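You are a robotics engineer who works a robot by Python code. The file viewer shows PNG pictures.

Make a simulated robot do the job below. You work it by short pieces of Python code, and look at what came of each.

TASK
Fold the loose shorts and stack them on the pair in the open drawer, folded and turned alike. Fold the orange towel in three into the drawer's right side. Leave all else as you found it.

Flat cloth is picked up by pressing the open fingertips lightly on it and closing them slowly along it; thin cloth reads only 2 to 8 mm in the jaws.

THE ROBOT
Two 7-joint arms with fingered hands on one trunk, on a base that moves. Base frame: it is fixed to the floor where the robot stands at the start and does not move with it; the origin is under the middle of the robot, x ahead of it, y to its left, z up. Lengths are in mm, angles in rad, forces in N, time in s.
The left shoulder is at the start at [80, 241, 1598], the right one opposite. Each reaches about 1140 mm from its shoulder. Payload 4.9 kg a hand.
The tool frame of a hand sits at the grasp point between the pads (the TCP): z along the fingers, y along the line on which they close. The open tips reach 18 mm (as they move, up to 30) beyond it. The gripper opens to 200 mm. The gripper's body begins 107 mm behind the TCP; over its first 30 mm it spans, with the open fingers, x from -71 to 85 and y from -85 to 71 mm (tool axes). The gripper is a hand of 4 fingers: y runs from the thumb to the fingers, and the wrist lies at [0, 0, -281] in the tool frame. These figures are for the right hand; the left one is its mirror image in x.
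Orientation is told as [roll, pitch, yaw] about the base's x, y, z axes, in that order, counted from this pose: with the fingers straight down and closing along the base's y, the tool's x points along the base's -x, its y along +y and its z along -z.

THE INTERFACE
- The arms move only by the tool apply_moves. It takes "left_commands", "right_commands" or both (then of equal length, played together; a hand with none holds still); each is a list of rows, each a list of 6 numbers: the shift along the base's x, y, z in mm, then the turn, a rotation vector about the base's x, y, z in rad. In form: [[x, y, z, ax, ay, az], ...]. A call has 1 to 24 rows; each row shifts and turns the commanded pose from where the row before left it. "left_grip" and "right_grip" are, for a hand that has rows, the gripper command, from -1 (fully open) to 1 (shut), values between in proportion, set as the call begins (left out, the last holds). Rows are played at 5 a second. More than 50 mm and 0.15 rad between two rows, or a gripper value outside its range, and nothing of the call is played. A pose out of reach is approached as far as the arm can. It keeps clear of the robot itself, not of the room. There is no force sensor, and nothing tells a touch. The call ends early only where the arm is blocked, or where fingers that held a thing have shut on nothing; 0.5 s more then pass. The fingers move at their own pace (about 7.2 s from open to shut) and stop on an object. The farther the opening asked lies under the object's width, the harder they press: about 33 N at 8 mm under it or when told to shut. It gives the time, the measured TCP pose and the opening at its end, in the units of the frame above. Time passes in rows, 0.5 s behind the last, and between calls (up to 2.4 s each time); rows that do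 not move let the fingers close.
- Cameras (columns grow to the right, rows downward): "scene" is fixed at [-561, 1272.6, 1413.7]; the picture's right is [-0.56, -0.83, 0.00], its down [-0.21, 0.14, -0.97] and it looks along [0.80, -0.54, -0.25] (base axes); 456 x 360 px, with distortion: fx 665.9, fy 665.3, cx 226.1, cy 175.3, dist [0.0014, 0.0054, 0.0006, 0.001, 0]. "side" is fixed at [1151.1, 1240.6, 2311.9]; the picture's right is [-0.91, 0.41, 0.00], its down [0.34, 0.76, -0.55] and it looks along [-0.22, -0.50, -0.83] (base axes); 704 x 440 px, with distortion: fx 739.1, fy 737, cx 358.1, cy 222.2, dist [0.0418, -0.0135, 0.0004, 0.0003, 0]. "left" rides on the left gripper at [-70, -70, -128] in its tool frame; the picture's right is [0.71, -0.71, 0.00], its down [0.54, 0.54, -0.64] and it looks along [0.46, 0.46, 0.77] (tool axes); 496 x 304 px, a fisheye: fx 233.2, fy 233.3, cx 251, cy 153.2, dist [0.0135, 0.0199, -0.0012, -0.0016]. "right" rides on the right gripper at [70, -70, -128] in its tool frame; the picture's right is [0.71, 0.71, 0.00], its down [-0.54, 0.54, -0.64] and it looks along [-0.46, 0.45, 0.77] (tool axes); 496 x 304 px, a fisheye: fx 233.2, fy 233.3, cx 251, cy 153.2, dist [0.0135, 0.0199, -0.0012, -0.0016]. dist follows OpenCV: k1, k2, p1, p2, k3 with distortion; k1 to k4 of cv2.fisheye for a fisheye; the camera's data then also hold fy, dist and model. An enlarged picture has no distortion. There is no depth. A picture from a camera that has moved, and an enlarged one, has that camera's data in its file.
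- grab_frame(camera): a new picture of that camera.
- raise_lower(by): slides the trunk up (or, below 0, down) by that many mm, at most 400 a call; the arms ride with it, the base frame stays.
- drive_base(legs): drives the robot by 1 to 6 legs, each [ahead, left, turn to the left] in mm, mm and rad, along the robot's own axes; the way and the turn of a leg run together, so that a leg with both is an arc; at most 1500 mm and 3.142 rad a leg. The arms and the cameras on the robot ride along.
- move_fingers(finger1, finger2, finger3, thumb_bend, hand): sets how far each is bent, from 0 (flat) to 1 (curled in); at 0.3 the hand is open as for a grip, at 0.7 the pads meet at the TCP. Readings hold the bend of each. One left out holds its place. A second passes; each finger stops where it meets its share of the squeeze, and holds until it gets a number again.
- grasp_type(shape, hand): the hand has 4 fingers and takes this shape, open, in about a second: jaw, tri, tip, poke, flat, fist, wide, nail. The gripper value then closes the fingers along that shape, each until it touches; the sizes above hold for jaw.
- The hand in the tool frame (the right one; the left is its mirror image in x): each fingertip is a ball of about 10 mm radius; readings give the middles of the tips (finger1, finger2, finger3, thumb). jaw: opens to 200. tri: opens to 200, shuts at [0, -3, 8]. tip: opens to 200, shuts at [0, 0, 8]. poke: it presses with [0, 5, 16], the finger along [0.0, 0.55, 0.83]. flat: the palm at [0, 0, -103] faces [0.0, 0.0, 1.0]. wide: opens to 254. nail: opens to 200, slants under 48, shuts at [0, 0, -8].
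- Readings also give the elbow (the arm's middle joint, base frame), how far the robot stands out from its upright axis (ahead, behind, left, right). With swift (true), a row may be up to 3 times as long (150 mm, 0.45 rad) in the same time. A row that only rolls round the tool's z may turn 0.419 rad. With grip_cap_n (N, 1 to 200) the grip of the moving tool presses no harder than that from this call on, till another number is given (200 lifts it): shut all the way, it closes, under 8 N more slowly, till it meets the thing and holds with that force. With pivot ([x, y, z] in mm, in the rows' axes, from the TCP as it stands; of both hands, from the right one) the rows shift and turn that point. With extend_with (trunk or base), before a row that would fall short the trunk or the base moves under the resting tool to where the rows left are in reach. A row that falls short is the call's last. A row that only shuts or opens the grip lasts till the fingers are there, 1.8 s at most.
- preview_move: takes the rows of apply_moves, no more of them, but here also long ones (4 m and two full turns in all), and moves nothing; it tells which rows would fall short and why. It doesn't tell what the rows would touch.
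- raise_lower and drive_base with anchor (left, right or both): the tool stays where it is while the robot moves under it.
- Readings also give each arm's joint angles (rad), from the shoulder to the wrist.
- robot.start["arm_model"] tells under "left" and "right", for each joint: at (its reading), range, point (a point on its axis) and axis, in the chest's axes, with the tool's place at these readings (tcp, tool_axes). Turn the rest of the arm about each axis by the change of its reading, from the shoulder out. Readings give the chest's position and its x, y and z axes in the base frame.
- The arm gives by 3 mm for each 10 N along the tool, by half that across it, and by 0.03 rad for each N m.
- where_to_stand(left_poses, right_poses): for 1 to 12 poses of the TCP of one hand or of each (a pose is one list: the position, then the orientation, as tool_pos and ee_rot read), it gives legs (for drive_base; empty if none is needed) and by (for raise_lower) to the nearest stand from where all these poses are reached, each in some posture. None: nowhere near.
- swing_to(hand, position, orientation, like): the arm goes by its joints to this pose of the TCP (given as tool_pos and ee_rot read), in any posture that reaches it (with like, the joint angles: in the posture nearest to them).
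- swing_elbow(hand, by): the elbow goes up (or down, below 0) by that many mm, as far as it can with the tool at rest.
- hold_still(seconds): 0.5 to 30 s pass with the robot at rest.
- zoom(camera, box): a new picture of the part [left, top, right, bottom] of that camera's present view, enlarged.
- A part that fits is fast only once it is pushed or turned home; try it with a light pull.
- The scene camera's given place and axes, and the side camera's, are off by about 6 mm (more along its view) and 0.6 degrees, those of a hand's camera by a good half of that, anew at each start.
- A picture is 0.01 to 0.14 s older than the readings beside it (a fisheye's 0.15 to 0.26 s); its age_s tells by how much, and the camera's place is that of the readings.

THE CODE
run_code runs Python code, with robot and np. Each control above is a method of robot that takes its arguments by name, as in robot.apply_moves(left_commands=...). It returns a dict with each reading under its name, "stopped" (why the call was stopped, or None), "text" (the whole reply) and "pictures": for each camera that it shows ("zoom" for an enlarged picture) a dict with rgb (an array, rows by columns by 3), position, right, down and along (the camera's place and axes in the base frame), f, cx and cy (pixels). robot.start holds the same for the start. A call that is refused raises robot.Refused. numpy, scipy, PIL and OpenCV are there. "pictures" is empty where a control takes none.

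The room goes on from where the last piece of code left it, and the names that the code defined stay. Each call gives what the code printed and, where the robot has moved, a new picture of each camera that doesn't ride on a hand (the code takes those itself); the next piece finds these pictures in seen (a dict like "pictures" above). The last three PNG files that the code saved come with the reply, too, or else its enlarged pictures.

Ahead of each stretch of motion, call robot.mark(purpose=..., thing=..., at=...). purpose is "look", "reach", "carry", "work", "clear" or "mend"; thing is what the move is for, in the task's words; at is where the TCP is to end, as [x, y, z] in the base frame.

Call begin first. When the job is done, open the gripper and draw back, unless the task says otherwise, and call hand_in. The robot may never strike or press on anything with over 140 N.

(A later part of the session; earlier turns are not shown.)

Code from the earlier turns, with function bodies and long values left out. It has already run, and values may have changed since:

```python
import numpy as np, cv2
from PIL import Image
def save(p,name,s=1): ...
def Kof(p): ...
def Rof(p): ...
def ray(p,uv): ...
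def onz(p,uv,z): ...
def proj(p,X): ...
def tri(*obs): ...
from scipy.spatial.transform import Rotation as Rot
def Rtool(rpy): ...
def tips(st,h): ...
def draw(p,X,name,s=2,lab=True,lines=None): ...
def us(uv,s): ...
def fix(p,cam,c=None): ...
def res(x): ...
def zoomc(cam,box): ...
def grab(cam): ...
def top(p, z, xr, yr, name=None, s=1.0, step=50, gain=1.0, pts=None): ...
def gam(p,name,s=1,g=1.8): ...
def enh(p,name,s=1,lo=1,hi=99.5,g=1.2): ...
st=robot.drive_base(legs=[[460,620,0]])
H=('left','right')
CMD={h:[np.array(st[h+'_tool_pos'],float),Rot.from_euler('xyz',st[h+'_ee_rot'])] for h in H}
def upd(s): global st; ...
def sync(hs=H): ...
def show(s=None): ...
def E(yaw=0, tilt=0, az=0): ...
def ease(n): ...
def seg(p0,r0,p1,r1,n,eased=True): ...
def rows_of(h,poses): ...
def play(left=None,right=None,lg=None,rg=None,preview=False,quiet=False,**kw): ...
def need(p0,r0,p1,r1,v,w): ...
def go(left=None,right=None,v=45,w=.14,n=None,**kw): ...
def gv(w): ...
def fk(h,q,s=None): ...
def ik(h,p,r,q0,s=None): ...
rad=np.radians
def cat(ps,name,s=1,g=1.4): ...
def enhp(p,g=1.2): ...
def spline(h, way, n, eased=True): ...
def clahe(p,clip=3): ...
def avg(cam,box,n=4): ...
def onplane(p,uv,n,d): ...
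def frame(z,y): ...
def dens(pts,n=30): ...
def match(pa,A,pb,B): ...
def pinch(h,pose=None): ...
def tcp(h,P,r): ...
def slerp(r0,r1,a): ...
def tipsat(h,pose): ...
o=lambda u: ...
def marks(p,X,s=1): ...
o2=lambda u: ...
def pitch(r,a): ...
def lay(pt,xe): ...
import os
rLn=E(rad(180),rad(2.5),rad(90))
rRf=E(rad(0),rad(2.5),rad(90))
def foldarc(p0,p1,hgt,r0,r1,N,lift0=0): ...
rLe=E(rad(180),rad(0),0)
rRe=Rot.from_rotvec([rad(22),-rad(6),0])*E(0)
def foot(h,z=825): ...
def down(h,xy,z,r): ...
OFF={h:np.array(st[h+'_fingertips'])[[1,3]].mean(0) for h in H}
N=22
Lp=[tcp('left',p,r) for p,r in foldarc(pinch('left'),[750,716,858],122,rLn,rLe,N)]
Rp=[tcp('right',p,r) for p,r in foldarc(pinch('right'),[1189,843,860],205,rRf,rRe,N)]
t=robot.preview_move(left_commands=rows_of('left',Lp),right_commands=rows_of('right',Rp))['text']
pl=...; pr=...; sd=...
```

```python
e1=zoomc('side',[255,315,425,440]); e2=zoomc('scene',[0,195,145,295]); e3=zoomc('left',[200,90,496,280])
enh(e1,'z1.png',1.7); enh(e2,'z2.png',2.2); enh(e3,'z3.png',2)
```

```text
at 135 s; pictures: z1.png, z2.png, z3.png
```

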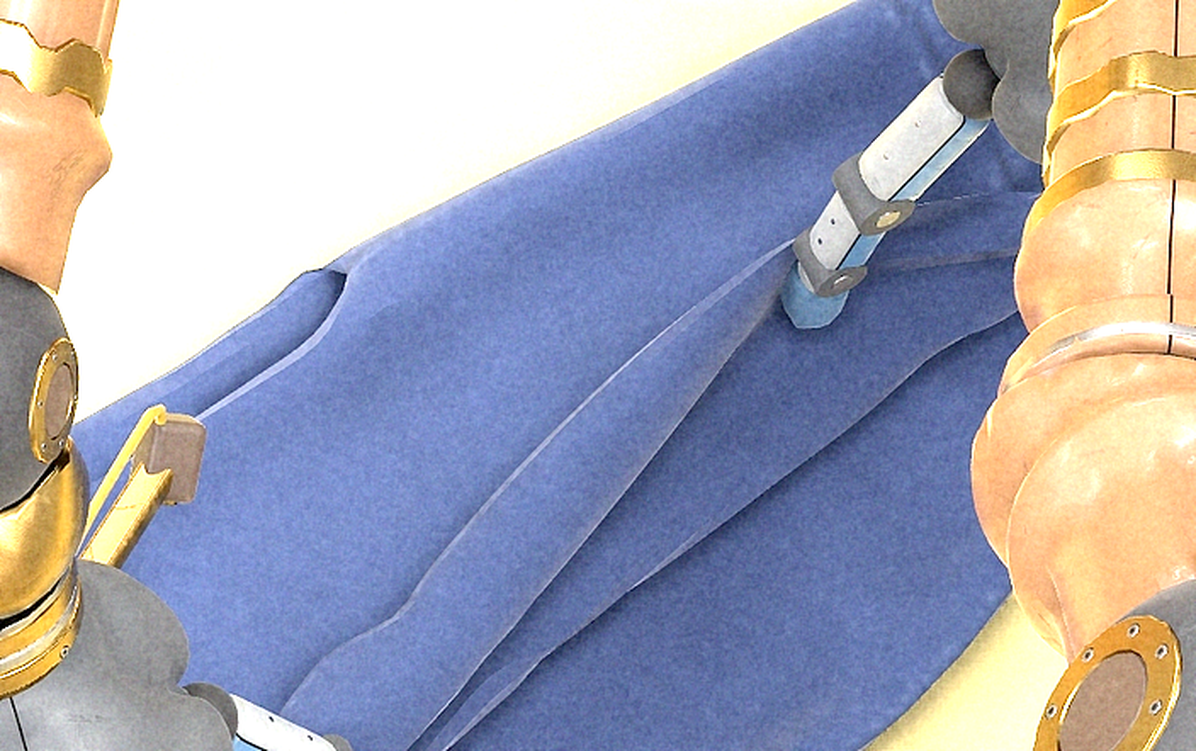

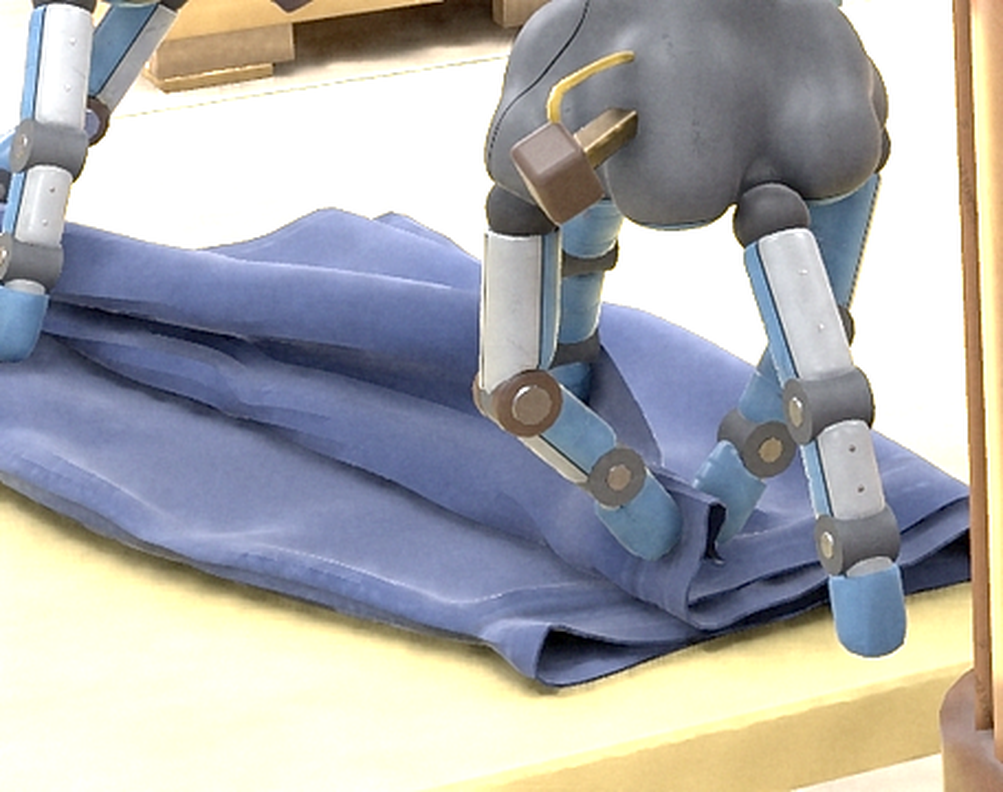

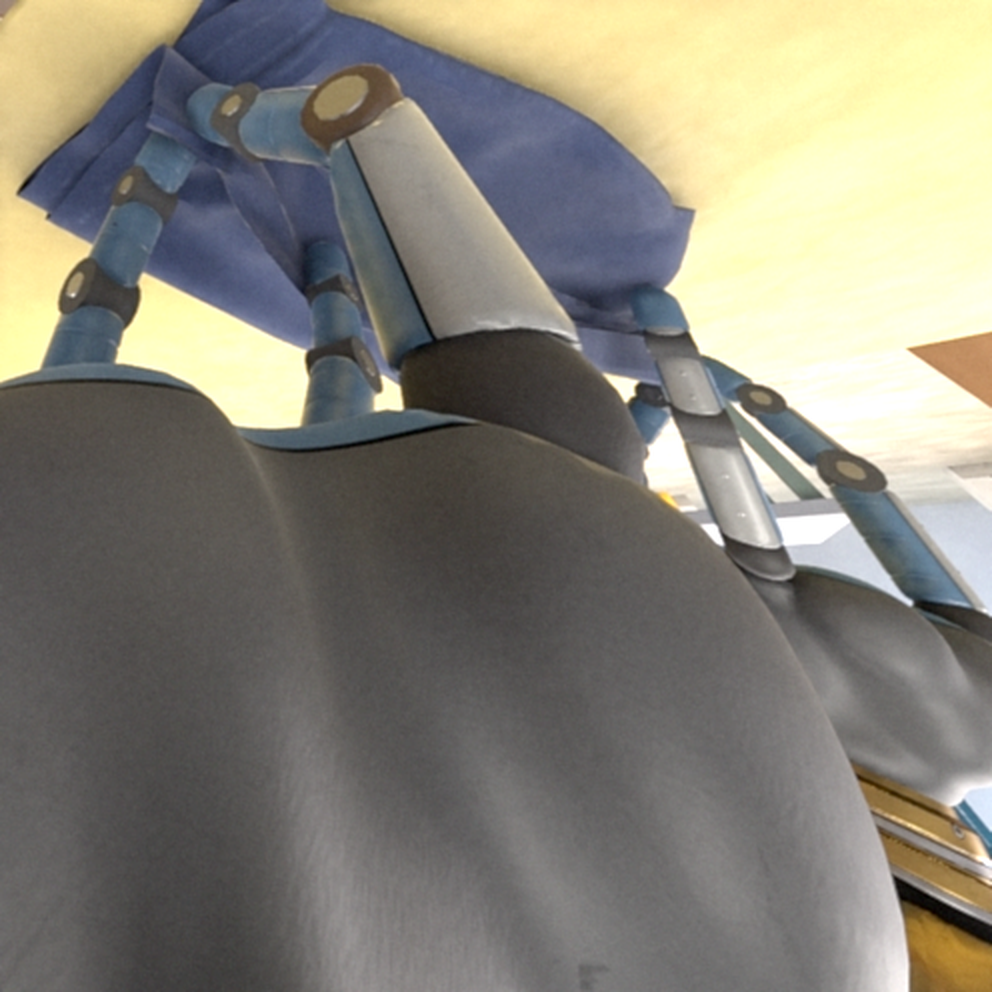

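```python
print('lower waist corner',tri((e2,us((547,686),2.2)),(pl,us((471,46),1.55))),onz(e2,us((547,686),2.2),821))
print('fold at waist',onz(pl,us((255,263),1.55),832))
print('lower side pts',onz(e3,us([(330,10),(590,118),(678,207),(694,210),(688,260),(668,288)],2),824).round())
f1=zoomc('right',[10,0,260,150]); f2=zoomc('right',[230,0,480,150])
top([f1,f2,],828,(1000,1280),(580,960),'t1.png',s=2.2,gain=1.9,step=20)
e4=zoomc('left',[270,110,400,230]); enh(e4,'z1.png',1.6)
```

```text
lower waist corner (array([724.8, 778.7, 821.8]), [4.7, 4.7]) [723.03925629 774.41846431 821.        ]
fold at waist [731.51619025 604.71750062 832.        ]
lower side pts [[ 768.  787.  824.]
 [ 910.  856.  824.]
 [1027.  882.  824.]
 [1037.  889.  824.]
 [1102.  883.  824.]
 [1138.  869.  824.]]
at 135 s; pictures: t1.png, z1.png
```

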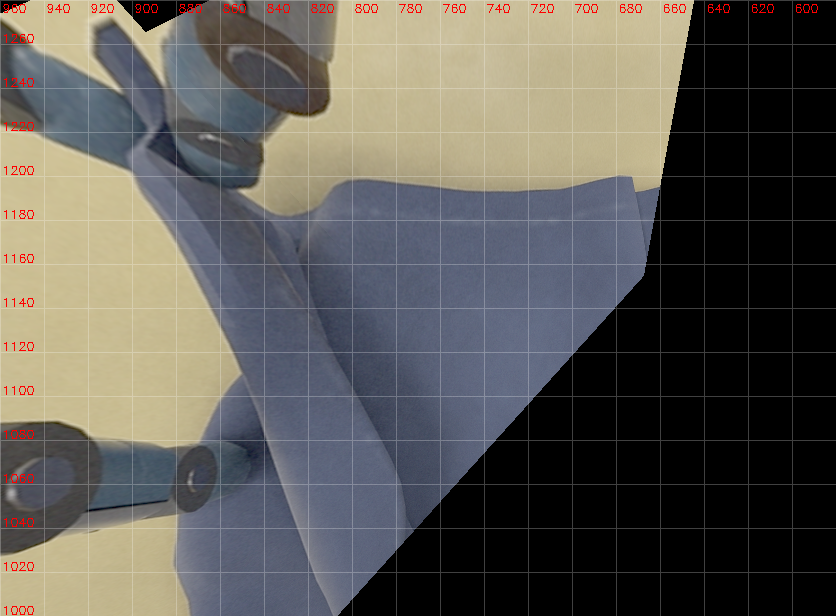

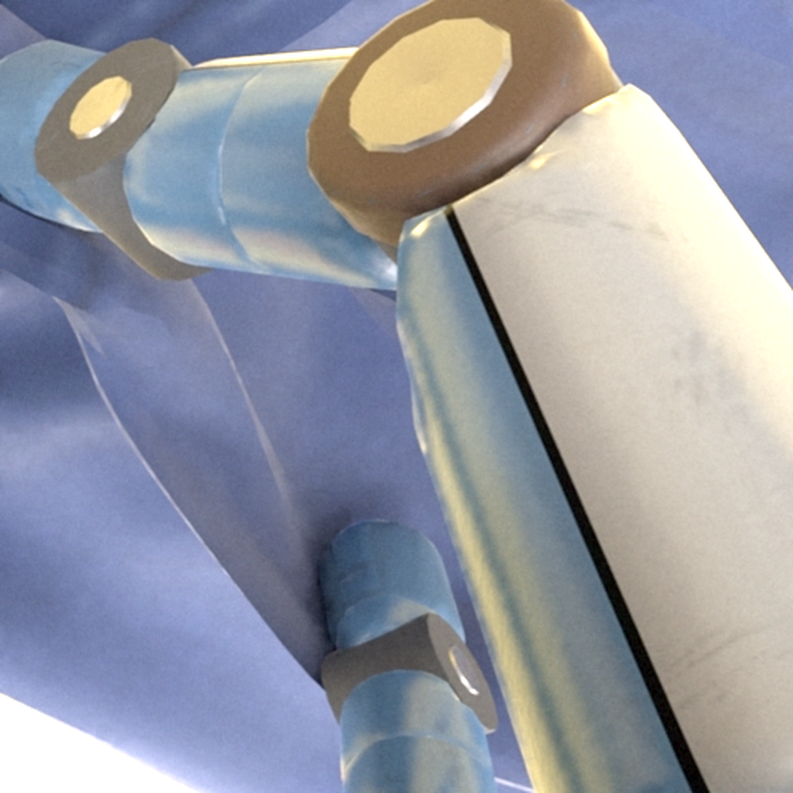

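```python
robot.mark(purpose='mend',thing='loose shorts: top half laid too far',at=[1189,812,858])
def line(h,pts,ns,rots):
    out=[]; p=pinch(h); r=CMD[h][1]
    for q,n,s in zip(pts,ns,rots):
        out+=[tcp(h,a,b) for a,b in seg(p,r,q,s,n)]; p,r=np.array(q,float),s
    return out
rRe2=Rot.from_rotvec([rad(16),-rad(2),0])*E(0)
Lp=line('left',[[752,600,957],[750,700,852]],[8,10],[rLe,rLe])
Rp=line('right',[[1194,634,1052],[1189,815,856]],[8,10],[rRe2,rRe2])
t=robot.preview_move(left_commands=rows_of('left',Lp),right_commands=rows_of('right',Rp))['text']; print(t)
if 'every row is in reach' in t:
    play(left=Lp,right=Rp)
    sd=zoomc('side',[150,220,480,440]); a=top(sd,830,(680,1280),(520,950),'t1.png',s=1.3,gain=1.8)
    f1=zoomc('right',[10,0,260,150]); f2=zoomc('right',[230,0,480,150])
    top([f1,f2,],830,(1000,1280),(580,960),'t2.png',s=1.8,gain=1.9,step=20)
    pr=grab('right'); pl=grab('left'); cat([pl,pr],'c.png',1.4,1.7)
```

```text
every row is in reach
left fingertips at the last pose, as now bent (base frame): [[635.0, 688.0, 851.0], [752.0, 688.0, 851.0], [867.0, 692.0, 852.0], [751.0, 708.0, 851.0]]
right fingertips at the last pose, as now bent (base frame): [[1073.0, 811.0, 856.0], [1187.0, 823.0, 860.0], [1304.0, 809.0, 865.0], [1188.0, 805.0, 855.0]]
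t 138.7 stopped None base [456.8, 614.4, 0.001] trunk [-515.0, 325.0]
  left [751.4, 690.4, 857.4] [0.002, 0.0, -3.136] w 9.5 cmd [749.6 689.4 857.9] elb [916.0, 1021.0, 1322.0] q [0.483, 1.239, -2.471, 2.255, 0.681, -1.194, 0.552]
  right [1187.2, 809.4, 865.3] [0.281, -0.033, -0.005] w 0.0 cmd [1189.4  809.1  865.2] elb [912.0, 429.0, 1256.0] q [-0.049, 0.981, -1.382, 0.887, 1.145, -1.089, -0.677]
at 139 s; pictures: scene, side, t1.png, t2.png, c.png
```

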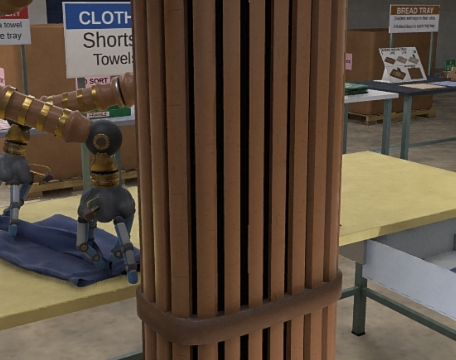

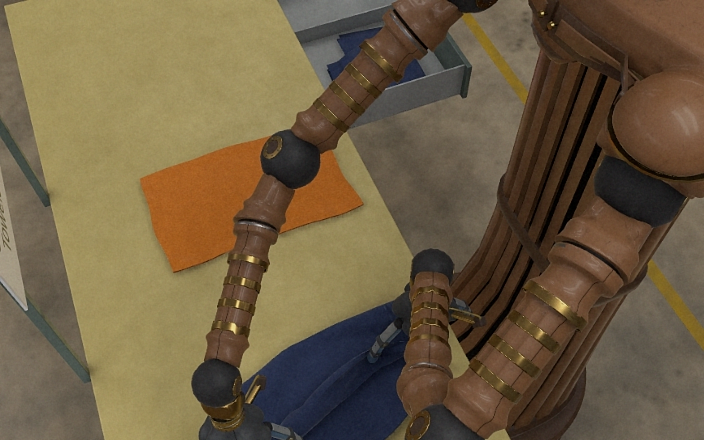

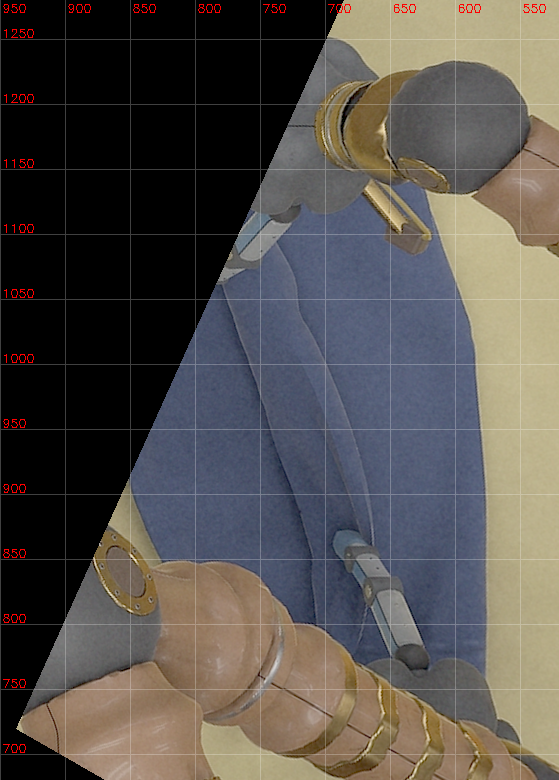

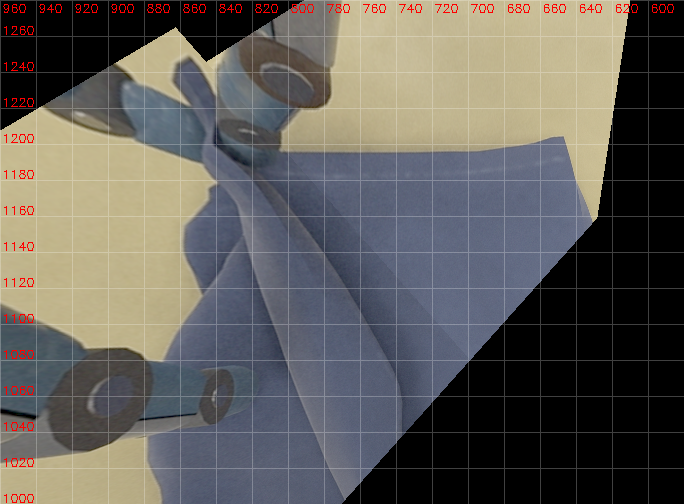

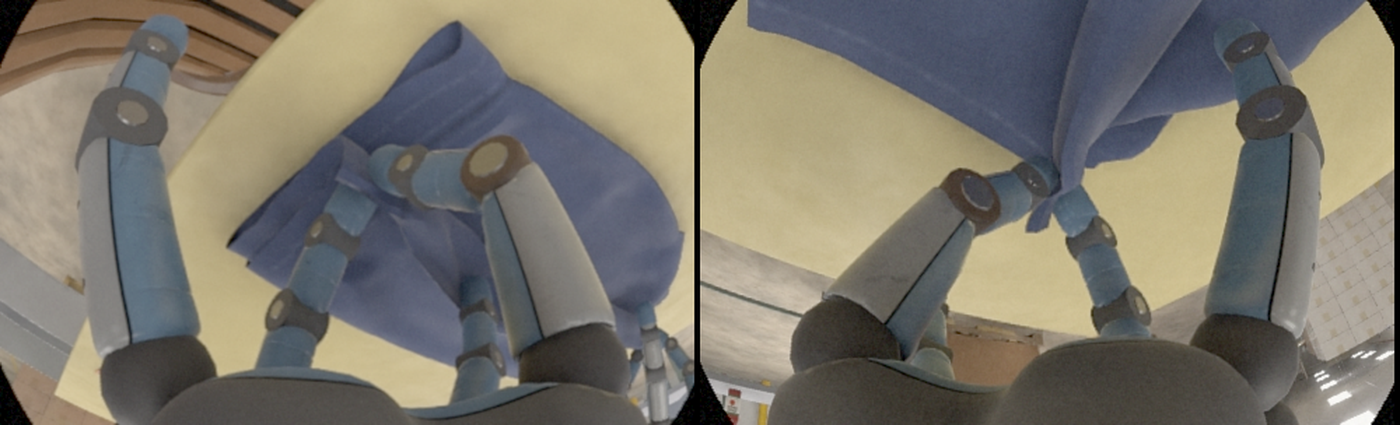

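```python
e1=zoomc('side',[240,290,420,440]); e3=zoomc('left',[130,0,380,215]); e2=zoomc('scene',[0,195,145,295])
cat([enhp(e3),enhp(e2)],'c.png',1.6,1); enh(e1,'z1.png',1.4)
for zz in (825,835,845): print(zz,onz(pl,us([(227,246),(247,267)],1.4),zz).round().tolist(),onz(pl,us((458,21),1.4),zz).round())
```

```text
825 [[734.0, 577.0, 825.0], [757.0, 568.0, 825.0]] [727. 785. 825.]
835 [[730.0, 588.0, 835.0], [753.0, 580.0, 835.0]] [724. 783. 835.]
845 [[727.0, 600.0, 845.0], [748.0, 592.0, 845.0]] [721. 782. 845.]
at 139 s; pictures: c.png, z1.png
```

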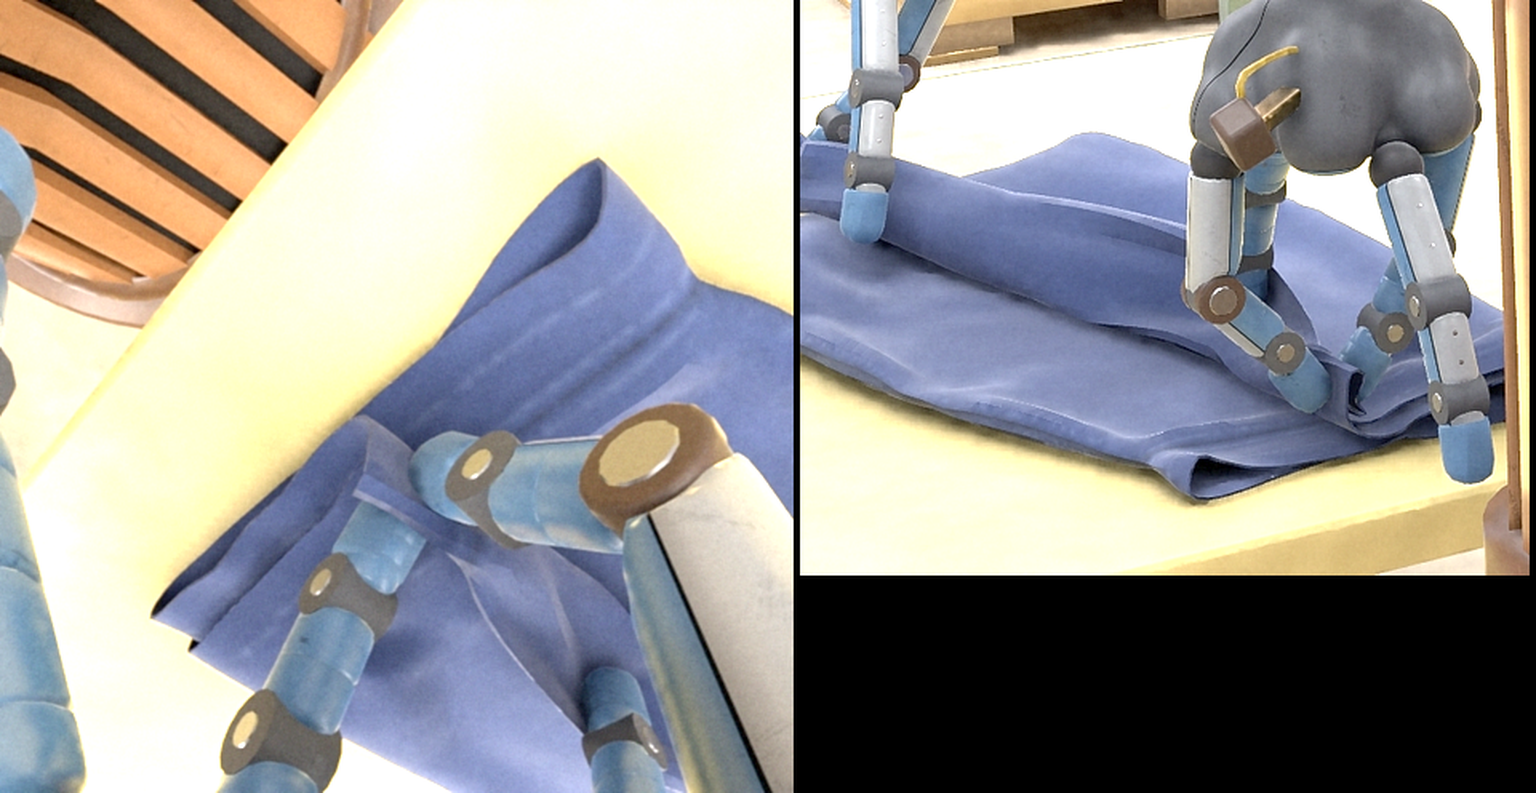

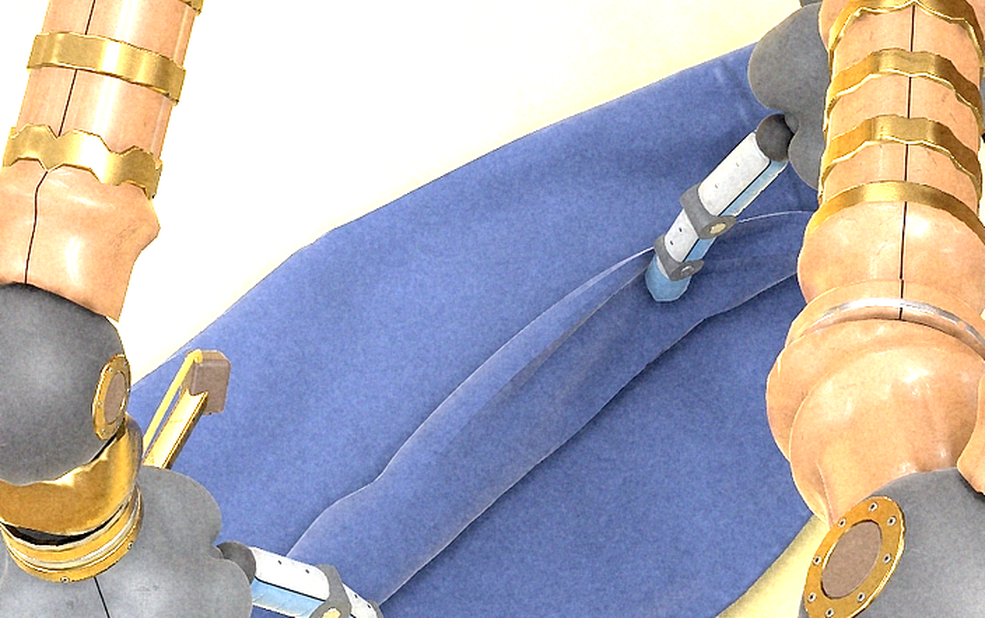

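```python
robot.mark(purpose='work',thing='loose shorts: fold leg on leg',at=[1189,816,860])
play(left=line('left',[[749,711,848]],[2],[rLe]),right=line('right',[[1190,822,852]],[2],[rRe2]),quiet=True)
robot.mark(purpose='clear',thing='loose shorts',at=[1170,900,940])
P={}
for h in H:
    p,r=CMD[h]; P[h]=[(p+[0,0,1.5*i],r) for i in range(1,4)]+[(p+[0,12,7],r),(p+[0,35,8],r),(p+[0,62,10],r),(p+[0,85,22],r)]
p,r=P['left'][-1]; P['left']+=[(p+[10,12,25],r),(p+[20,16,55],r)]
p,r=P['right'][-1]; P['right']+=[(p+[-8,5,28],r),(p+[-20,5,60],r)]
t=robot.preview_move(left_commands=rows_of('left',P['left']),right_commands=rows_of('right',P['right']))['text']; print(t)
```

```text
every row is in reach
left fingertips at the last pose, as now bent (base frame): [[654.0, 800.0, 924.0], [771.0, 800.0, 924.0], [886.0, 802.0, 924.0], [770.0, 820.0, 924.0]]
right fingertips at the last pose, as now bent (base frame): [[1054.0, 908.0, 934.0], [1168.0, 919.0, 939.0], [1285.0, 906.0, 943.0], [1169.0, 902.0, 933.0]]
at 139 s; pictures: scene, side
```

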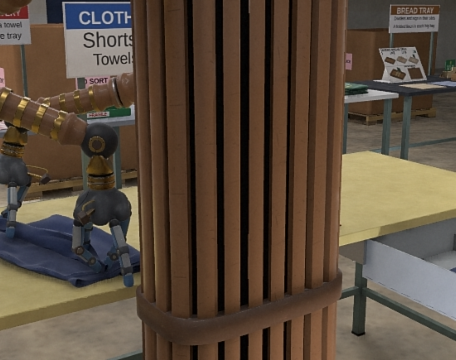

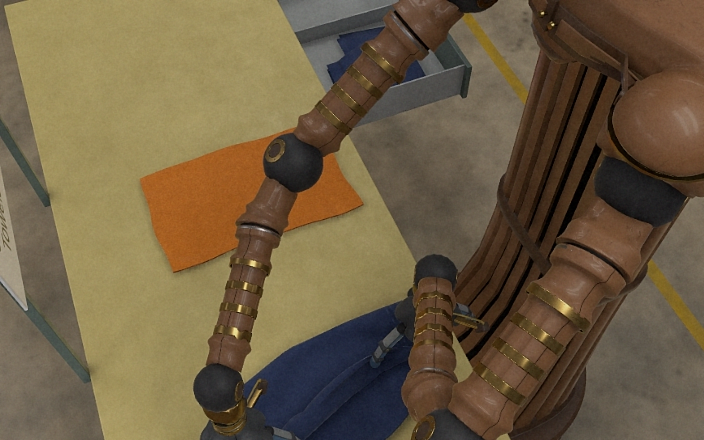

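```python
for h in H:
    p,r=CMD[h]; P[h]=[(p,r)]*3+P[h]
play(left=P['left'],right=P['right'],lg=gv(45),rg=gv(45))
e1=zoomc('side',[240,290,460,440]); e2=zoomc('scene',[0,195,145,295])
cat([enhp(e1),enhp(e2)],'z1.png',1.35,1)
pr=grab('right'); pl=grab('left'); cat([pl,pr],'c.png',1.5,1.7)
```

```text
t 143.9 stopped None base [456.8, 614.3, 0.001] trunk [-515.0, 325.0]
  left [770.1, 799.0, 929.9] [0.002, -0.002, -3.142] w 45.7 cmd [768.6 801.4 930.9] elb [852.0, 1158.0, 1397.0] q [0.833, 1.415, -2.484, 2.456, 0.707, -1.187, 0.309]
  right [1169.1, 904.6, 943.9] [0.283, -0.038, -0.007] w 46.1 cmd [1170.4  906.1  943.2] elb [924.0, 488.0, 1299.0] q [-0.195, 1.091, -1.36, 0.881, 1.178, -1.152, -0.539]
at 144 s; pictures: scene, side, z1.png, c.png
```

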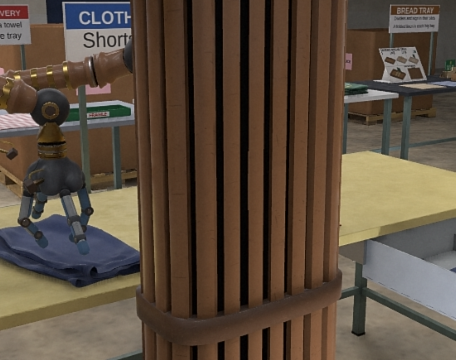

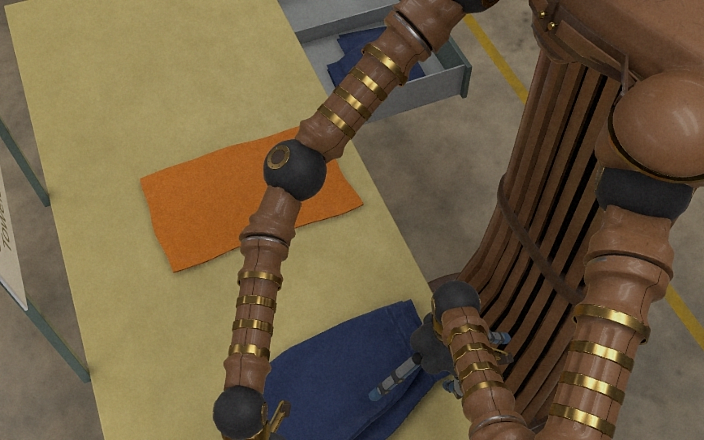

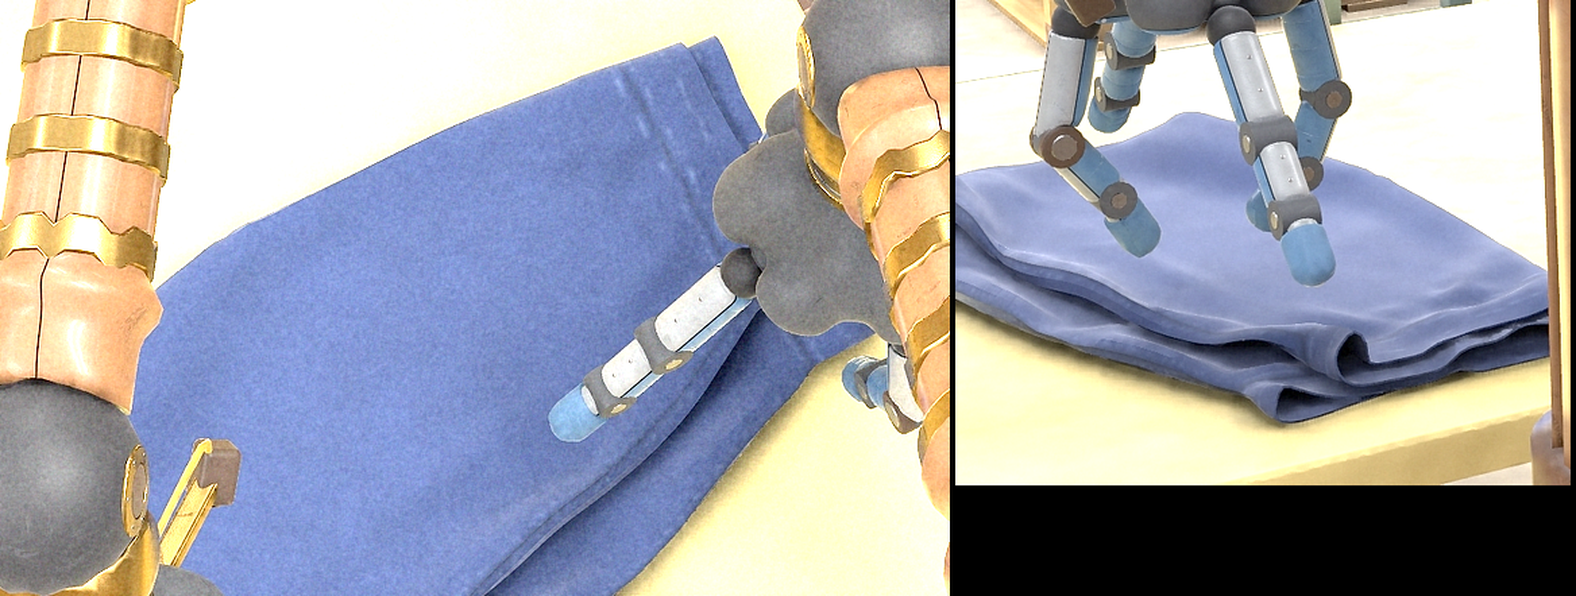

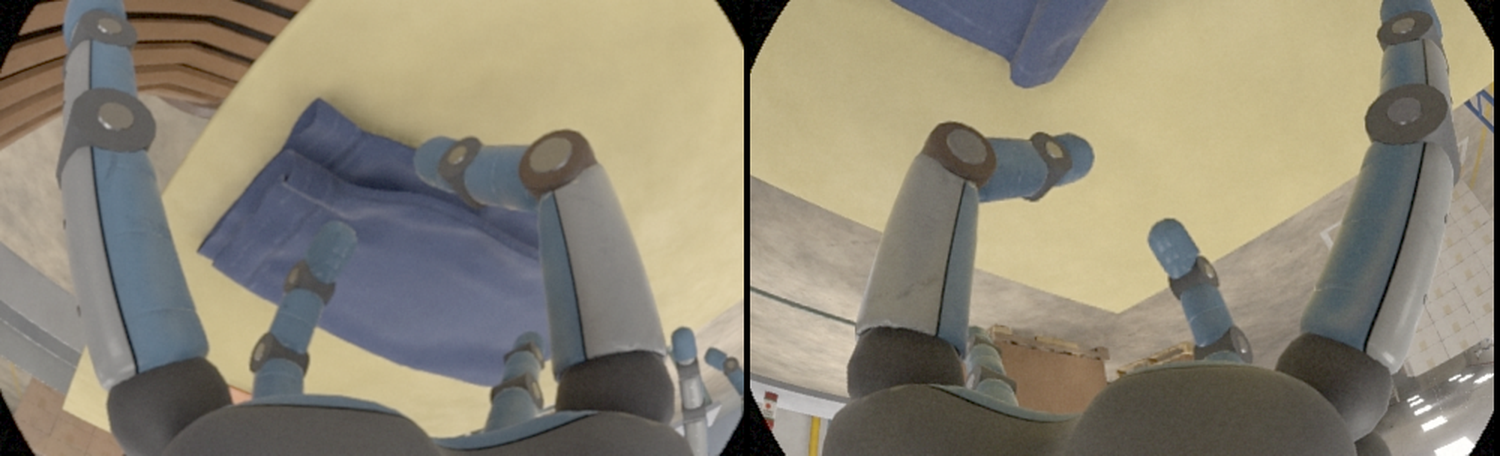

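```python
top(e1,832,(680,1280),(520,950),'t1.png',s=1.4,gain=1.8)
zl=zoomc('left',[110,40,400,270]); top(zl,830,(680,1280),(520,950),'t2.png',s=1.4,gain=1.8)
im=np.concatenate([np.array(Image.open('t1.png')),np.array(Image.open('t2.png'))],1); save(im,'c.png'); os.remove('t1.png'); os.remove('t2.png')
f1=zoomc('right',[90,0,260,75]); enh(f1,'z1.png',1.8)
print(onz(pr,us([(1025-750,87),(1052-750,80),(1105-750,2),(1010-750,62),(895-750,2)],1.5),835).round())
```

```text
[[1195.  862.  835.]
 [1180.  873.  835.]
 [1120.  863.  835.]
 [1186.  843.  835.]
 [1191.  762.  835.]]
at 144 s; pictures: c.png, z1.png
```

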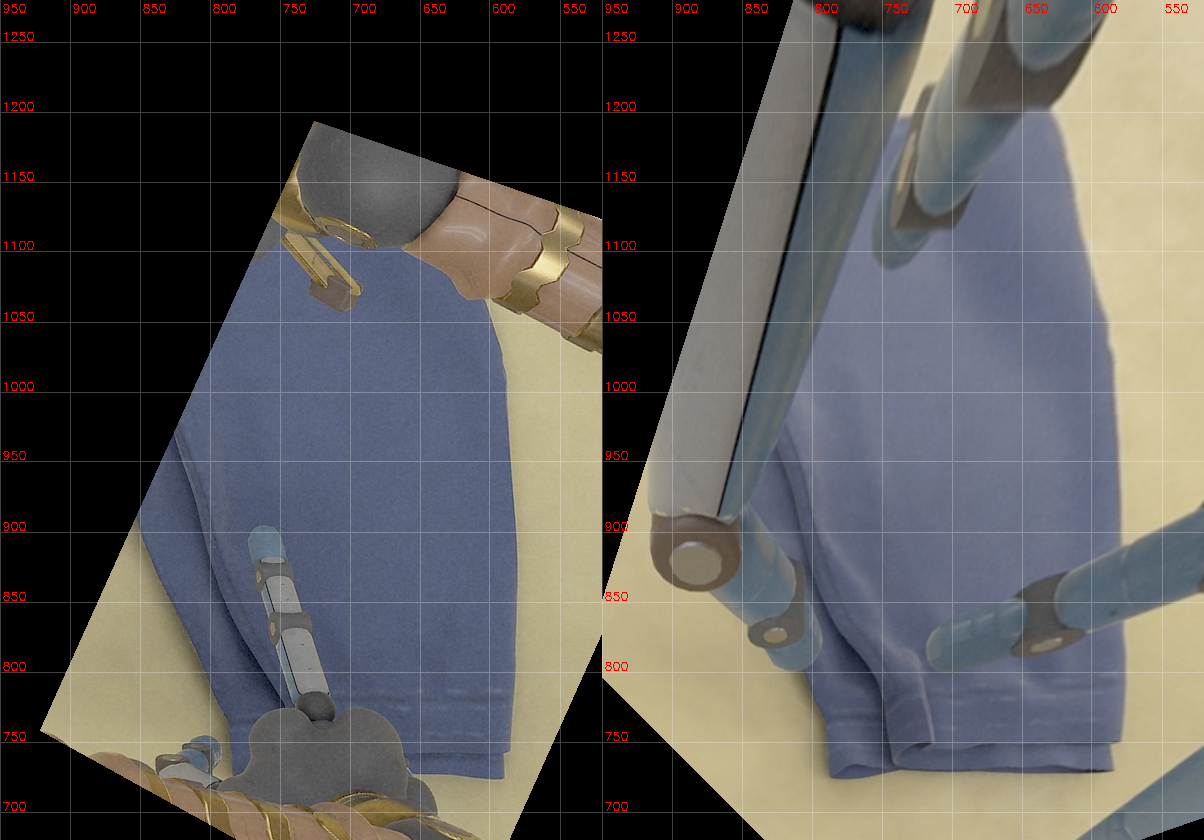

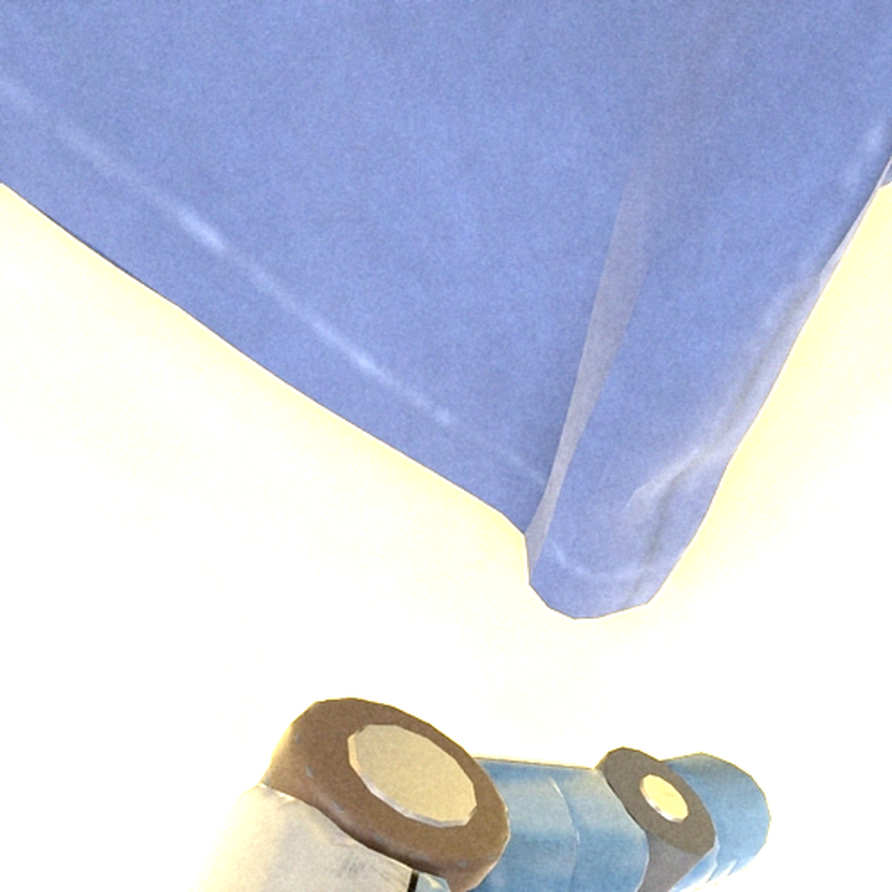

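```python
e2=zoomc('scene',[0,225,100,290]); 
X=[[890,808,z] for z in (825,835,845,855)]+[[890,846,z] for z in (820,830,840)]+[[830,780,z] for z in (825,835,845,855)]
m=enhp(e2); m['rgb']=cv2.resize(m['rgb'],None,fx=1,fy=1)
draw(m,X,'z1.png',3)
e4=zoomc('left',[230,90,390,215]); draw(enhp(e4),X,'z2.png',1.8)
```

```text
at 144 s; pictures: z1.png, z2.png
```

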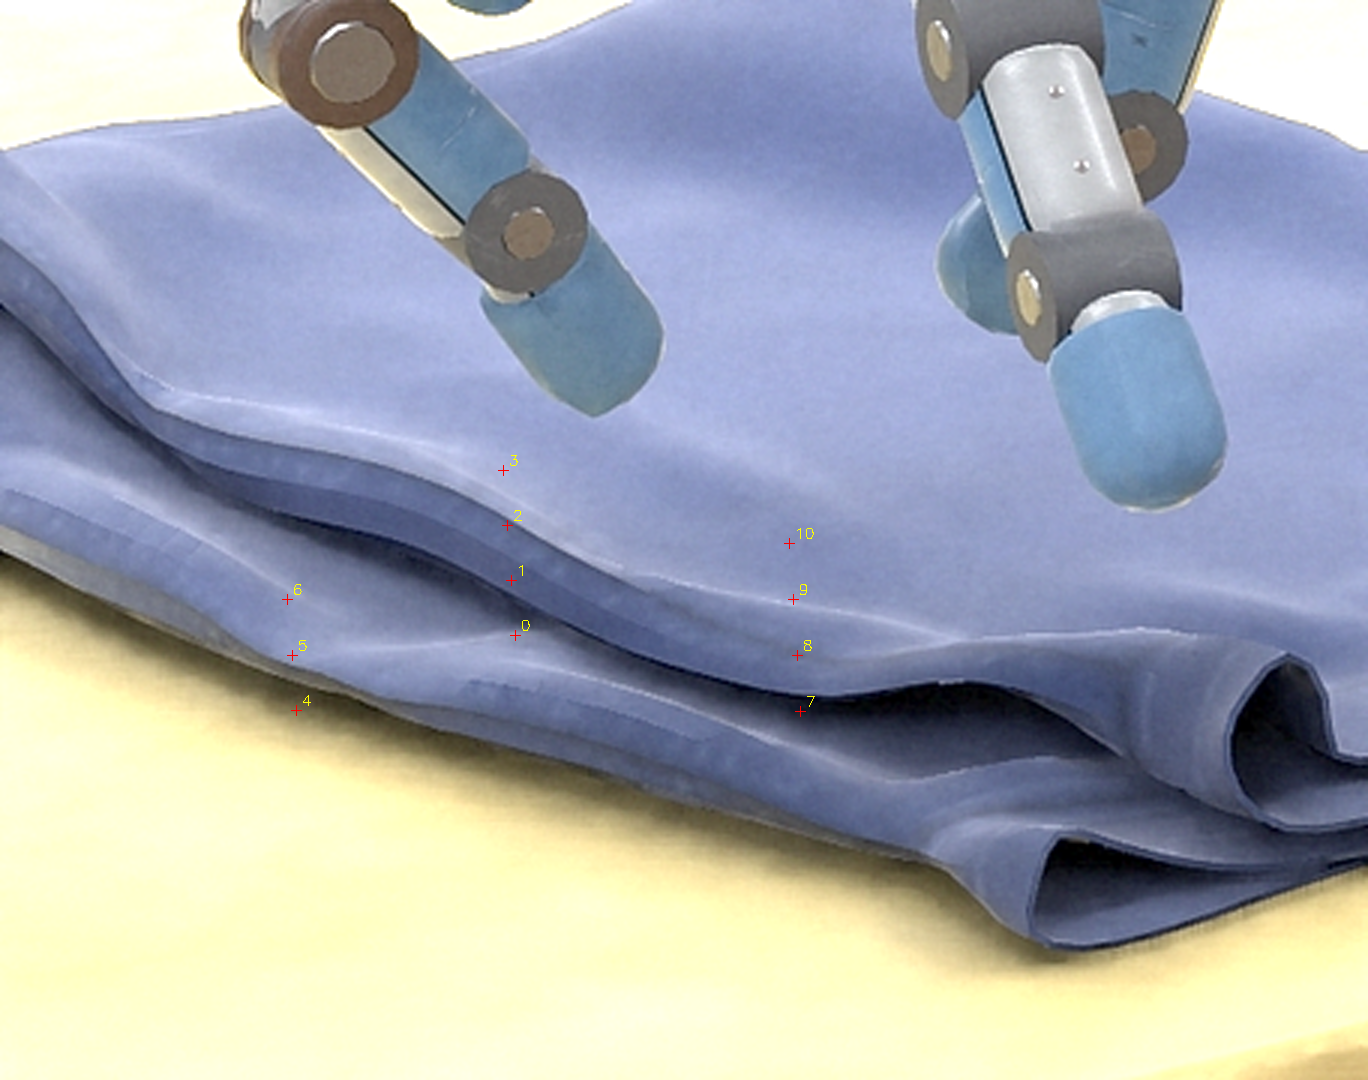

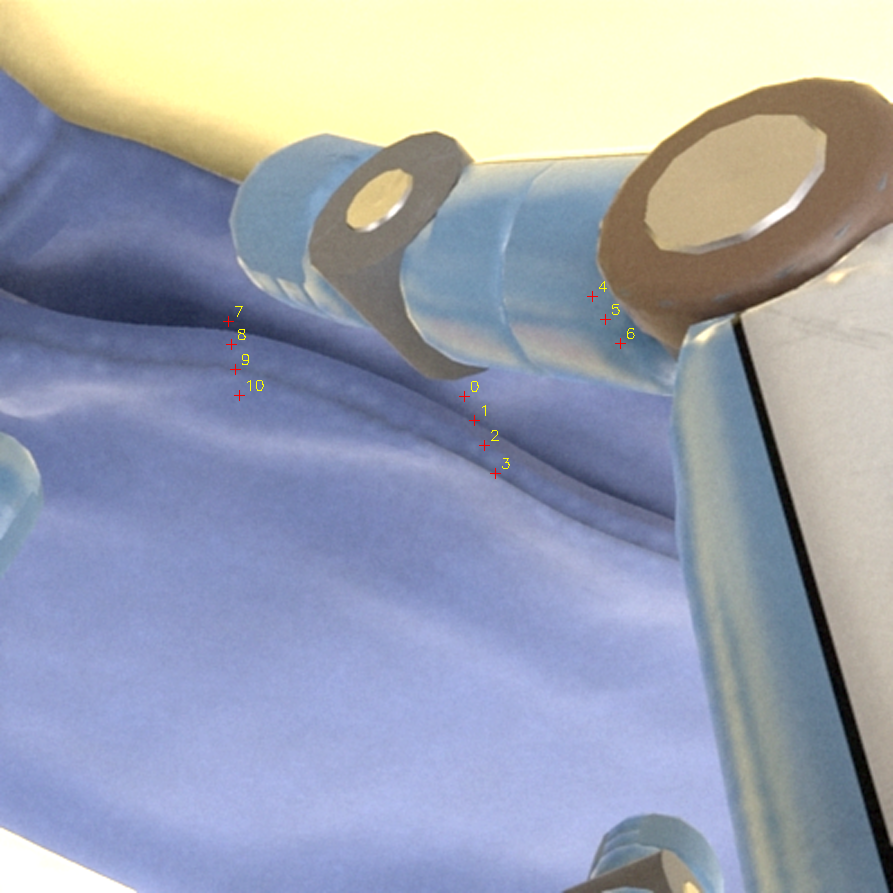

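```python
robot.mark(purpose='mend',thing='loose shorts: top half 35 mm short at the hip',at=[892,790,848])
rH=E(rad(193))
play(left=spline('left',[([860,792,915],E(rad(190))),([892,790,875],rH),([892,790,848],rH)],8))
print(tips(st,'left').round())
pl=zoomc('left',[160,60,340,240]); e2=zoomc('scene',[0,215,100,290])
cat([enhp(pl),enhp(e2)],'c.png',1.5,1)
```

```text
t 146.5 stopped None base [456.8, 614.4, 0.001] trunk [-515.0, 325.0]
  left [892.9, 789.5, 847.3] [0.007, -0.004, -2.918] w 45.7 cmd [892. 790. 848.] elb [860.0, 1134.0, 1360.0] q [0.787, 1.325, -2.382, 2.072, 0.876, -1.042, 0.239]
  right [1168.9, 904.3, 943.7] [0.283, -0.038, -0.007] w 46.1 cmd [1170.4  906.1  943.2] elb [924.0, 487.0, 1298.0] q [-0.194, 1.089, -1.36, 0.885, 1.178, -1.152, -0.536]
[[ 750.  758.  860.]
 [ 900.  758.  839.]
 [1034.  821.  858.]
 [ 886.  821.  838.]]
at 147 s; pictures: scene, side, c.png
```

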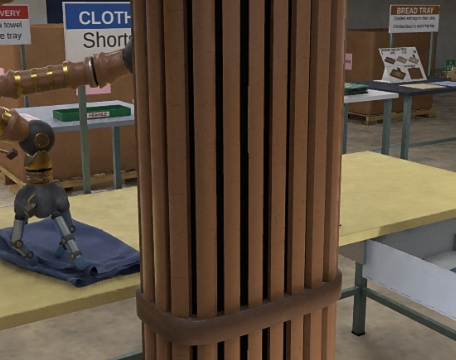

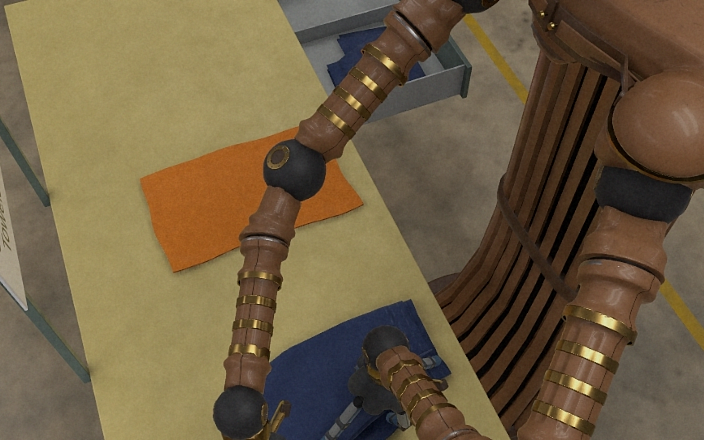

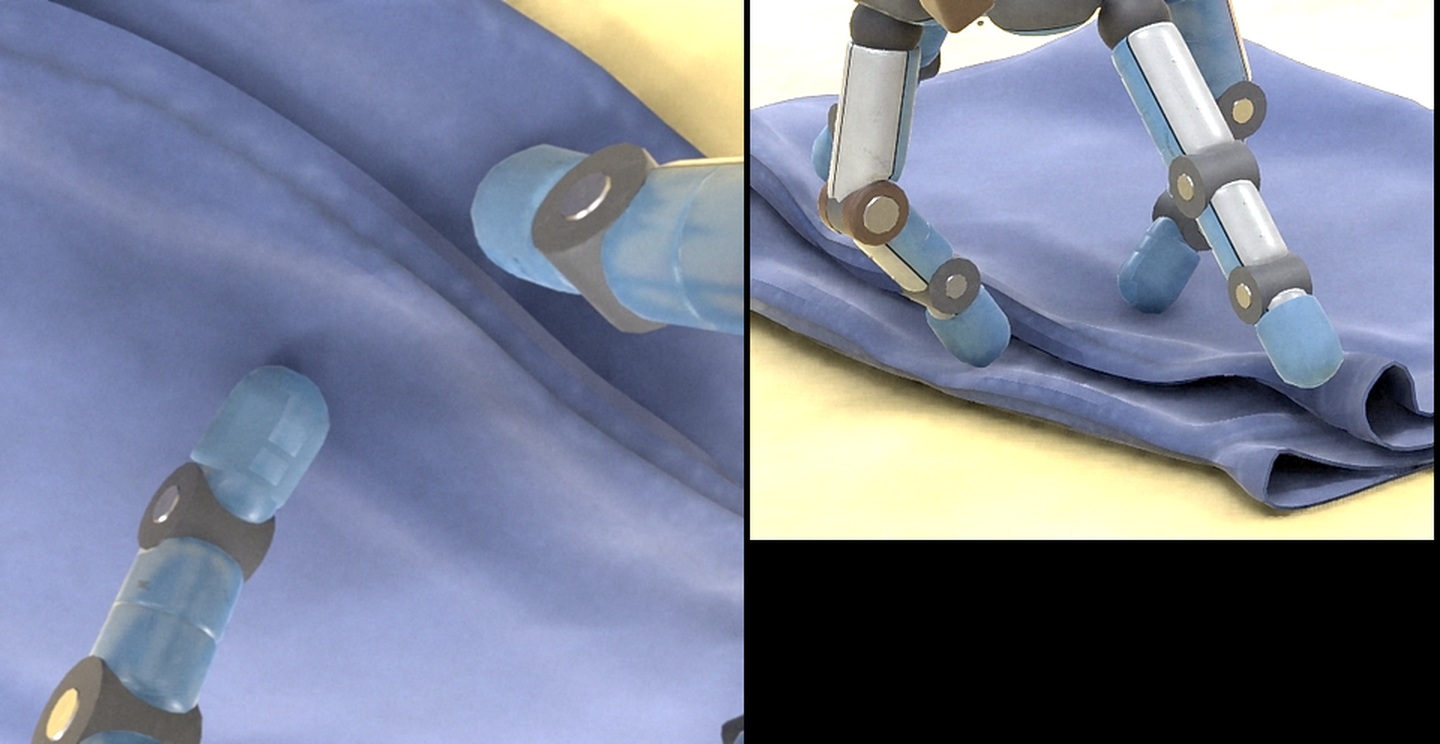

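```python
p,r=CMD['left']
play(left=[(p+[-0.3*i,1.5*i,-0.2*i],r) for i in range(1,7)],lg=1)
print(tips(st,'left').round(),st['left_fingertips'])
pl=zoomc('left',[160,60,340,240]); e2=zoomc('scene',[0,215,100,290])
cat([enhp(pl),enhp(e2)],'c.png',1.4,1)
```

```text
t 148.2 stopped None base [456.8, 614.4, 0.001] trunk [-515.0, 325.0]
  left [890.9, 797.5, 845.8] [0.007, -0.004, -2.918] w 0.0 cmd [890.2 799.  846.8] elb [856.0, 1140.0, 1362.0] q [0.803, 1.33, -2.393, 2.075, 0.869, -1.031, 0.232]
  right [1169.0, 904.2, 943.7] [0.283, -0.038, -0.007] w 46.1 cmd [1170.4  906.1  943.2] elb [924.0, 487.0, 1298.0] q [-0.194, 1.089, -1.36, 0.885, 1.178, -1.152, -0.536]
[[ 751.  766.  857.]
 [ 893.  787.  837.]
 [1029.  829.  856.]
 [ 888.  808.  837.]] [[-144.0, 0.1, -11.0], [0.1, 10.6, 9.0], [141.8, 0.2, -10.5], [-0.5, -10.9, 8.5]]
at 148 s; pictures: scene, side, c.png
```

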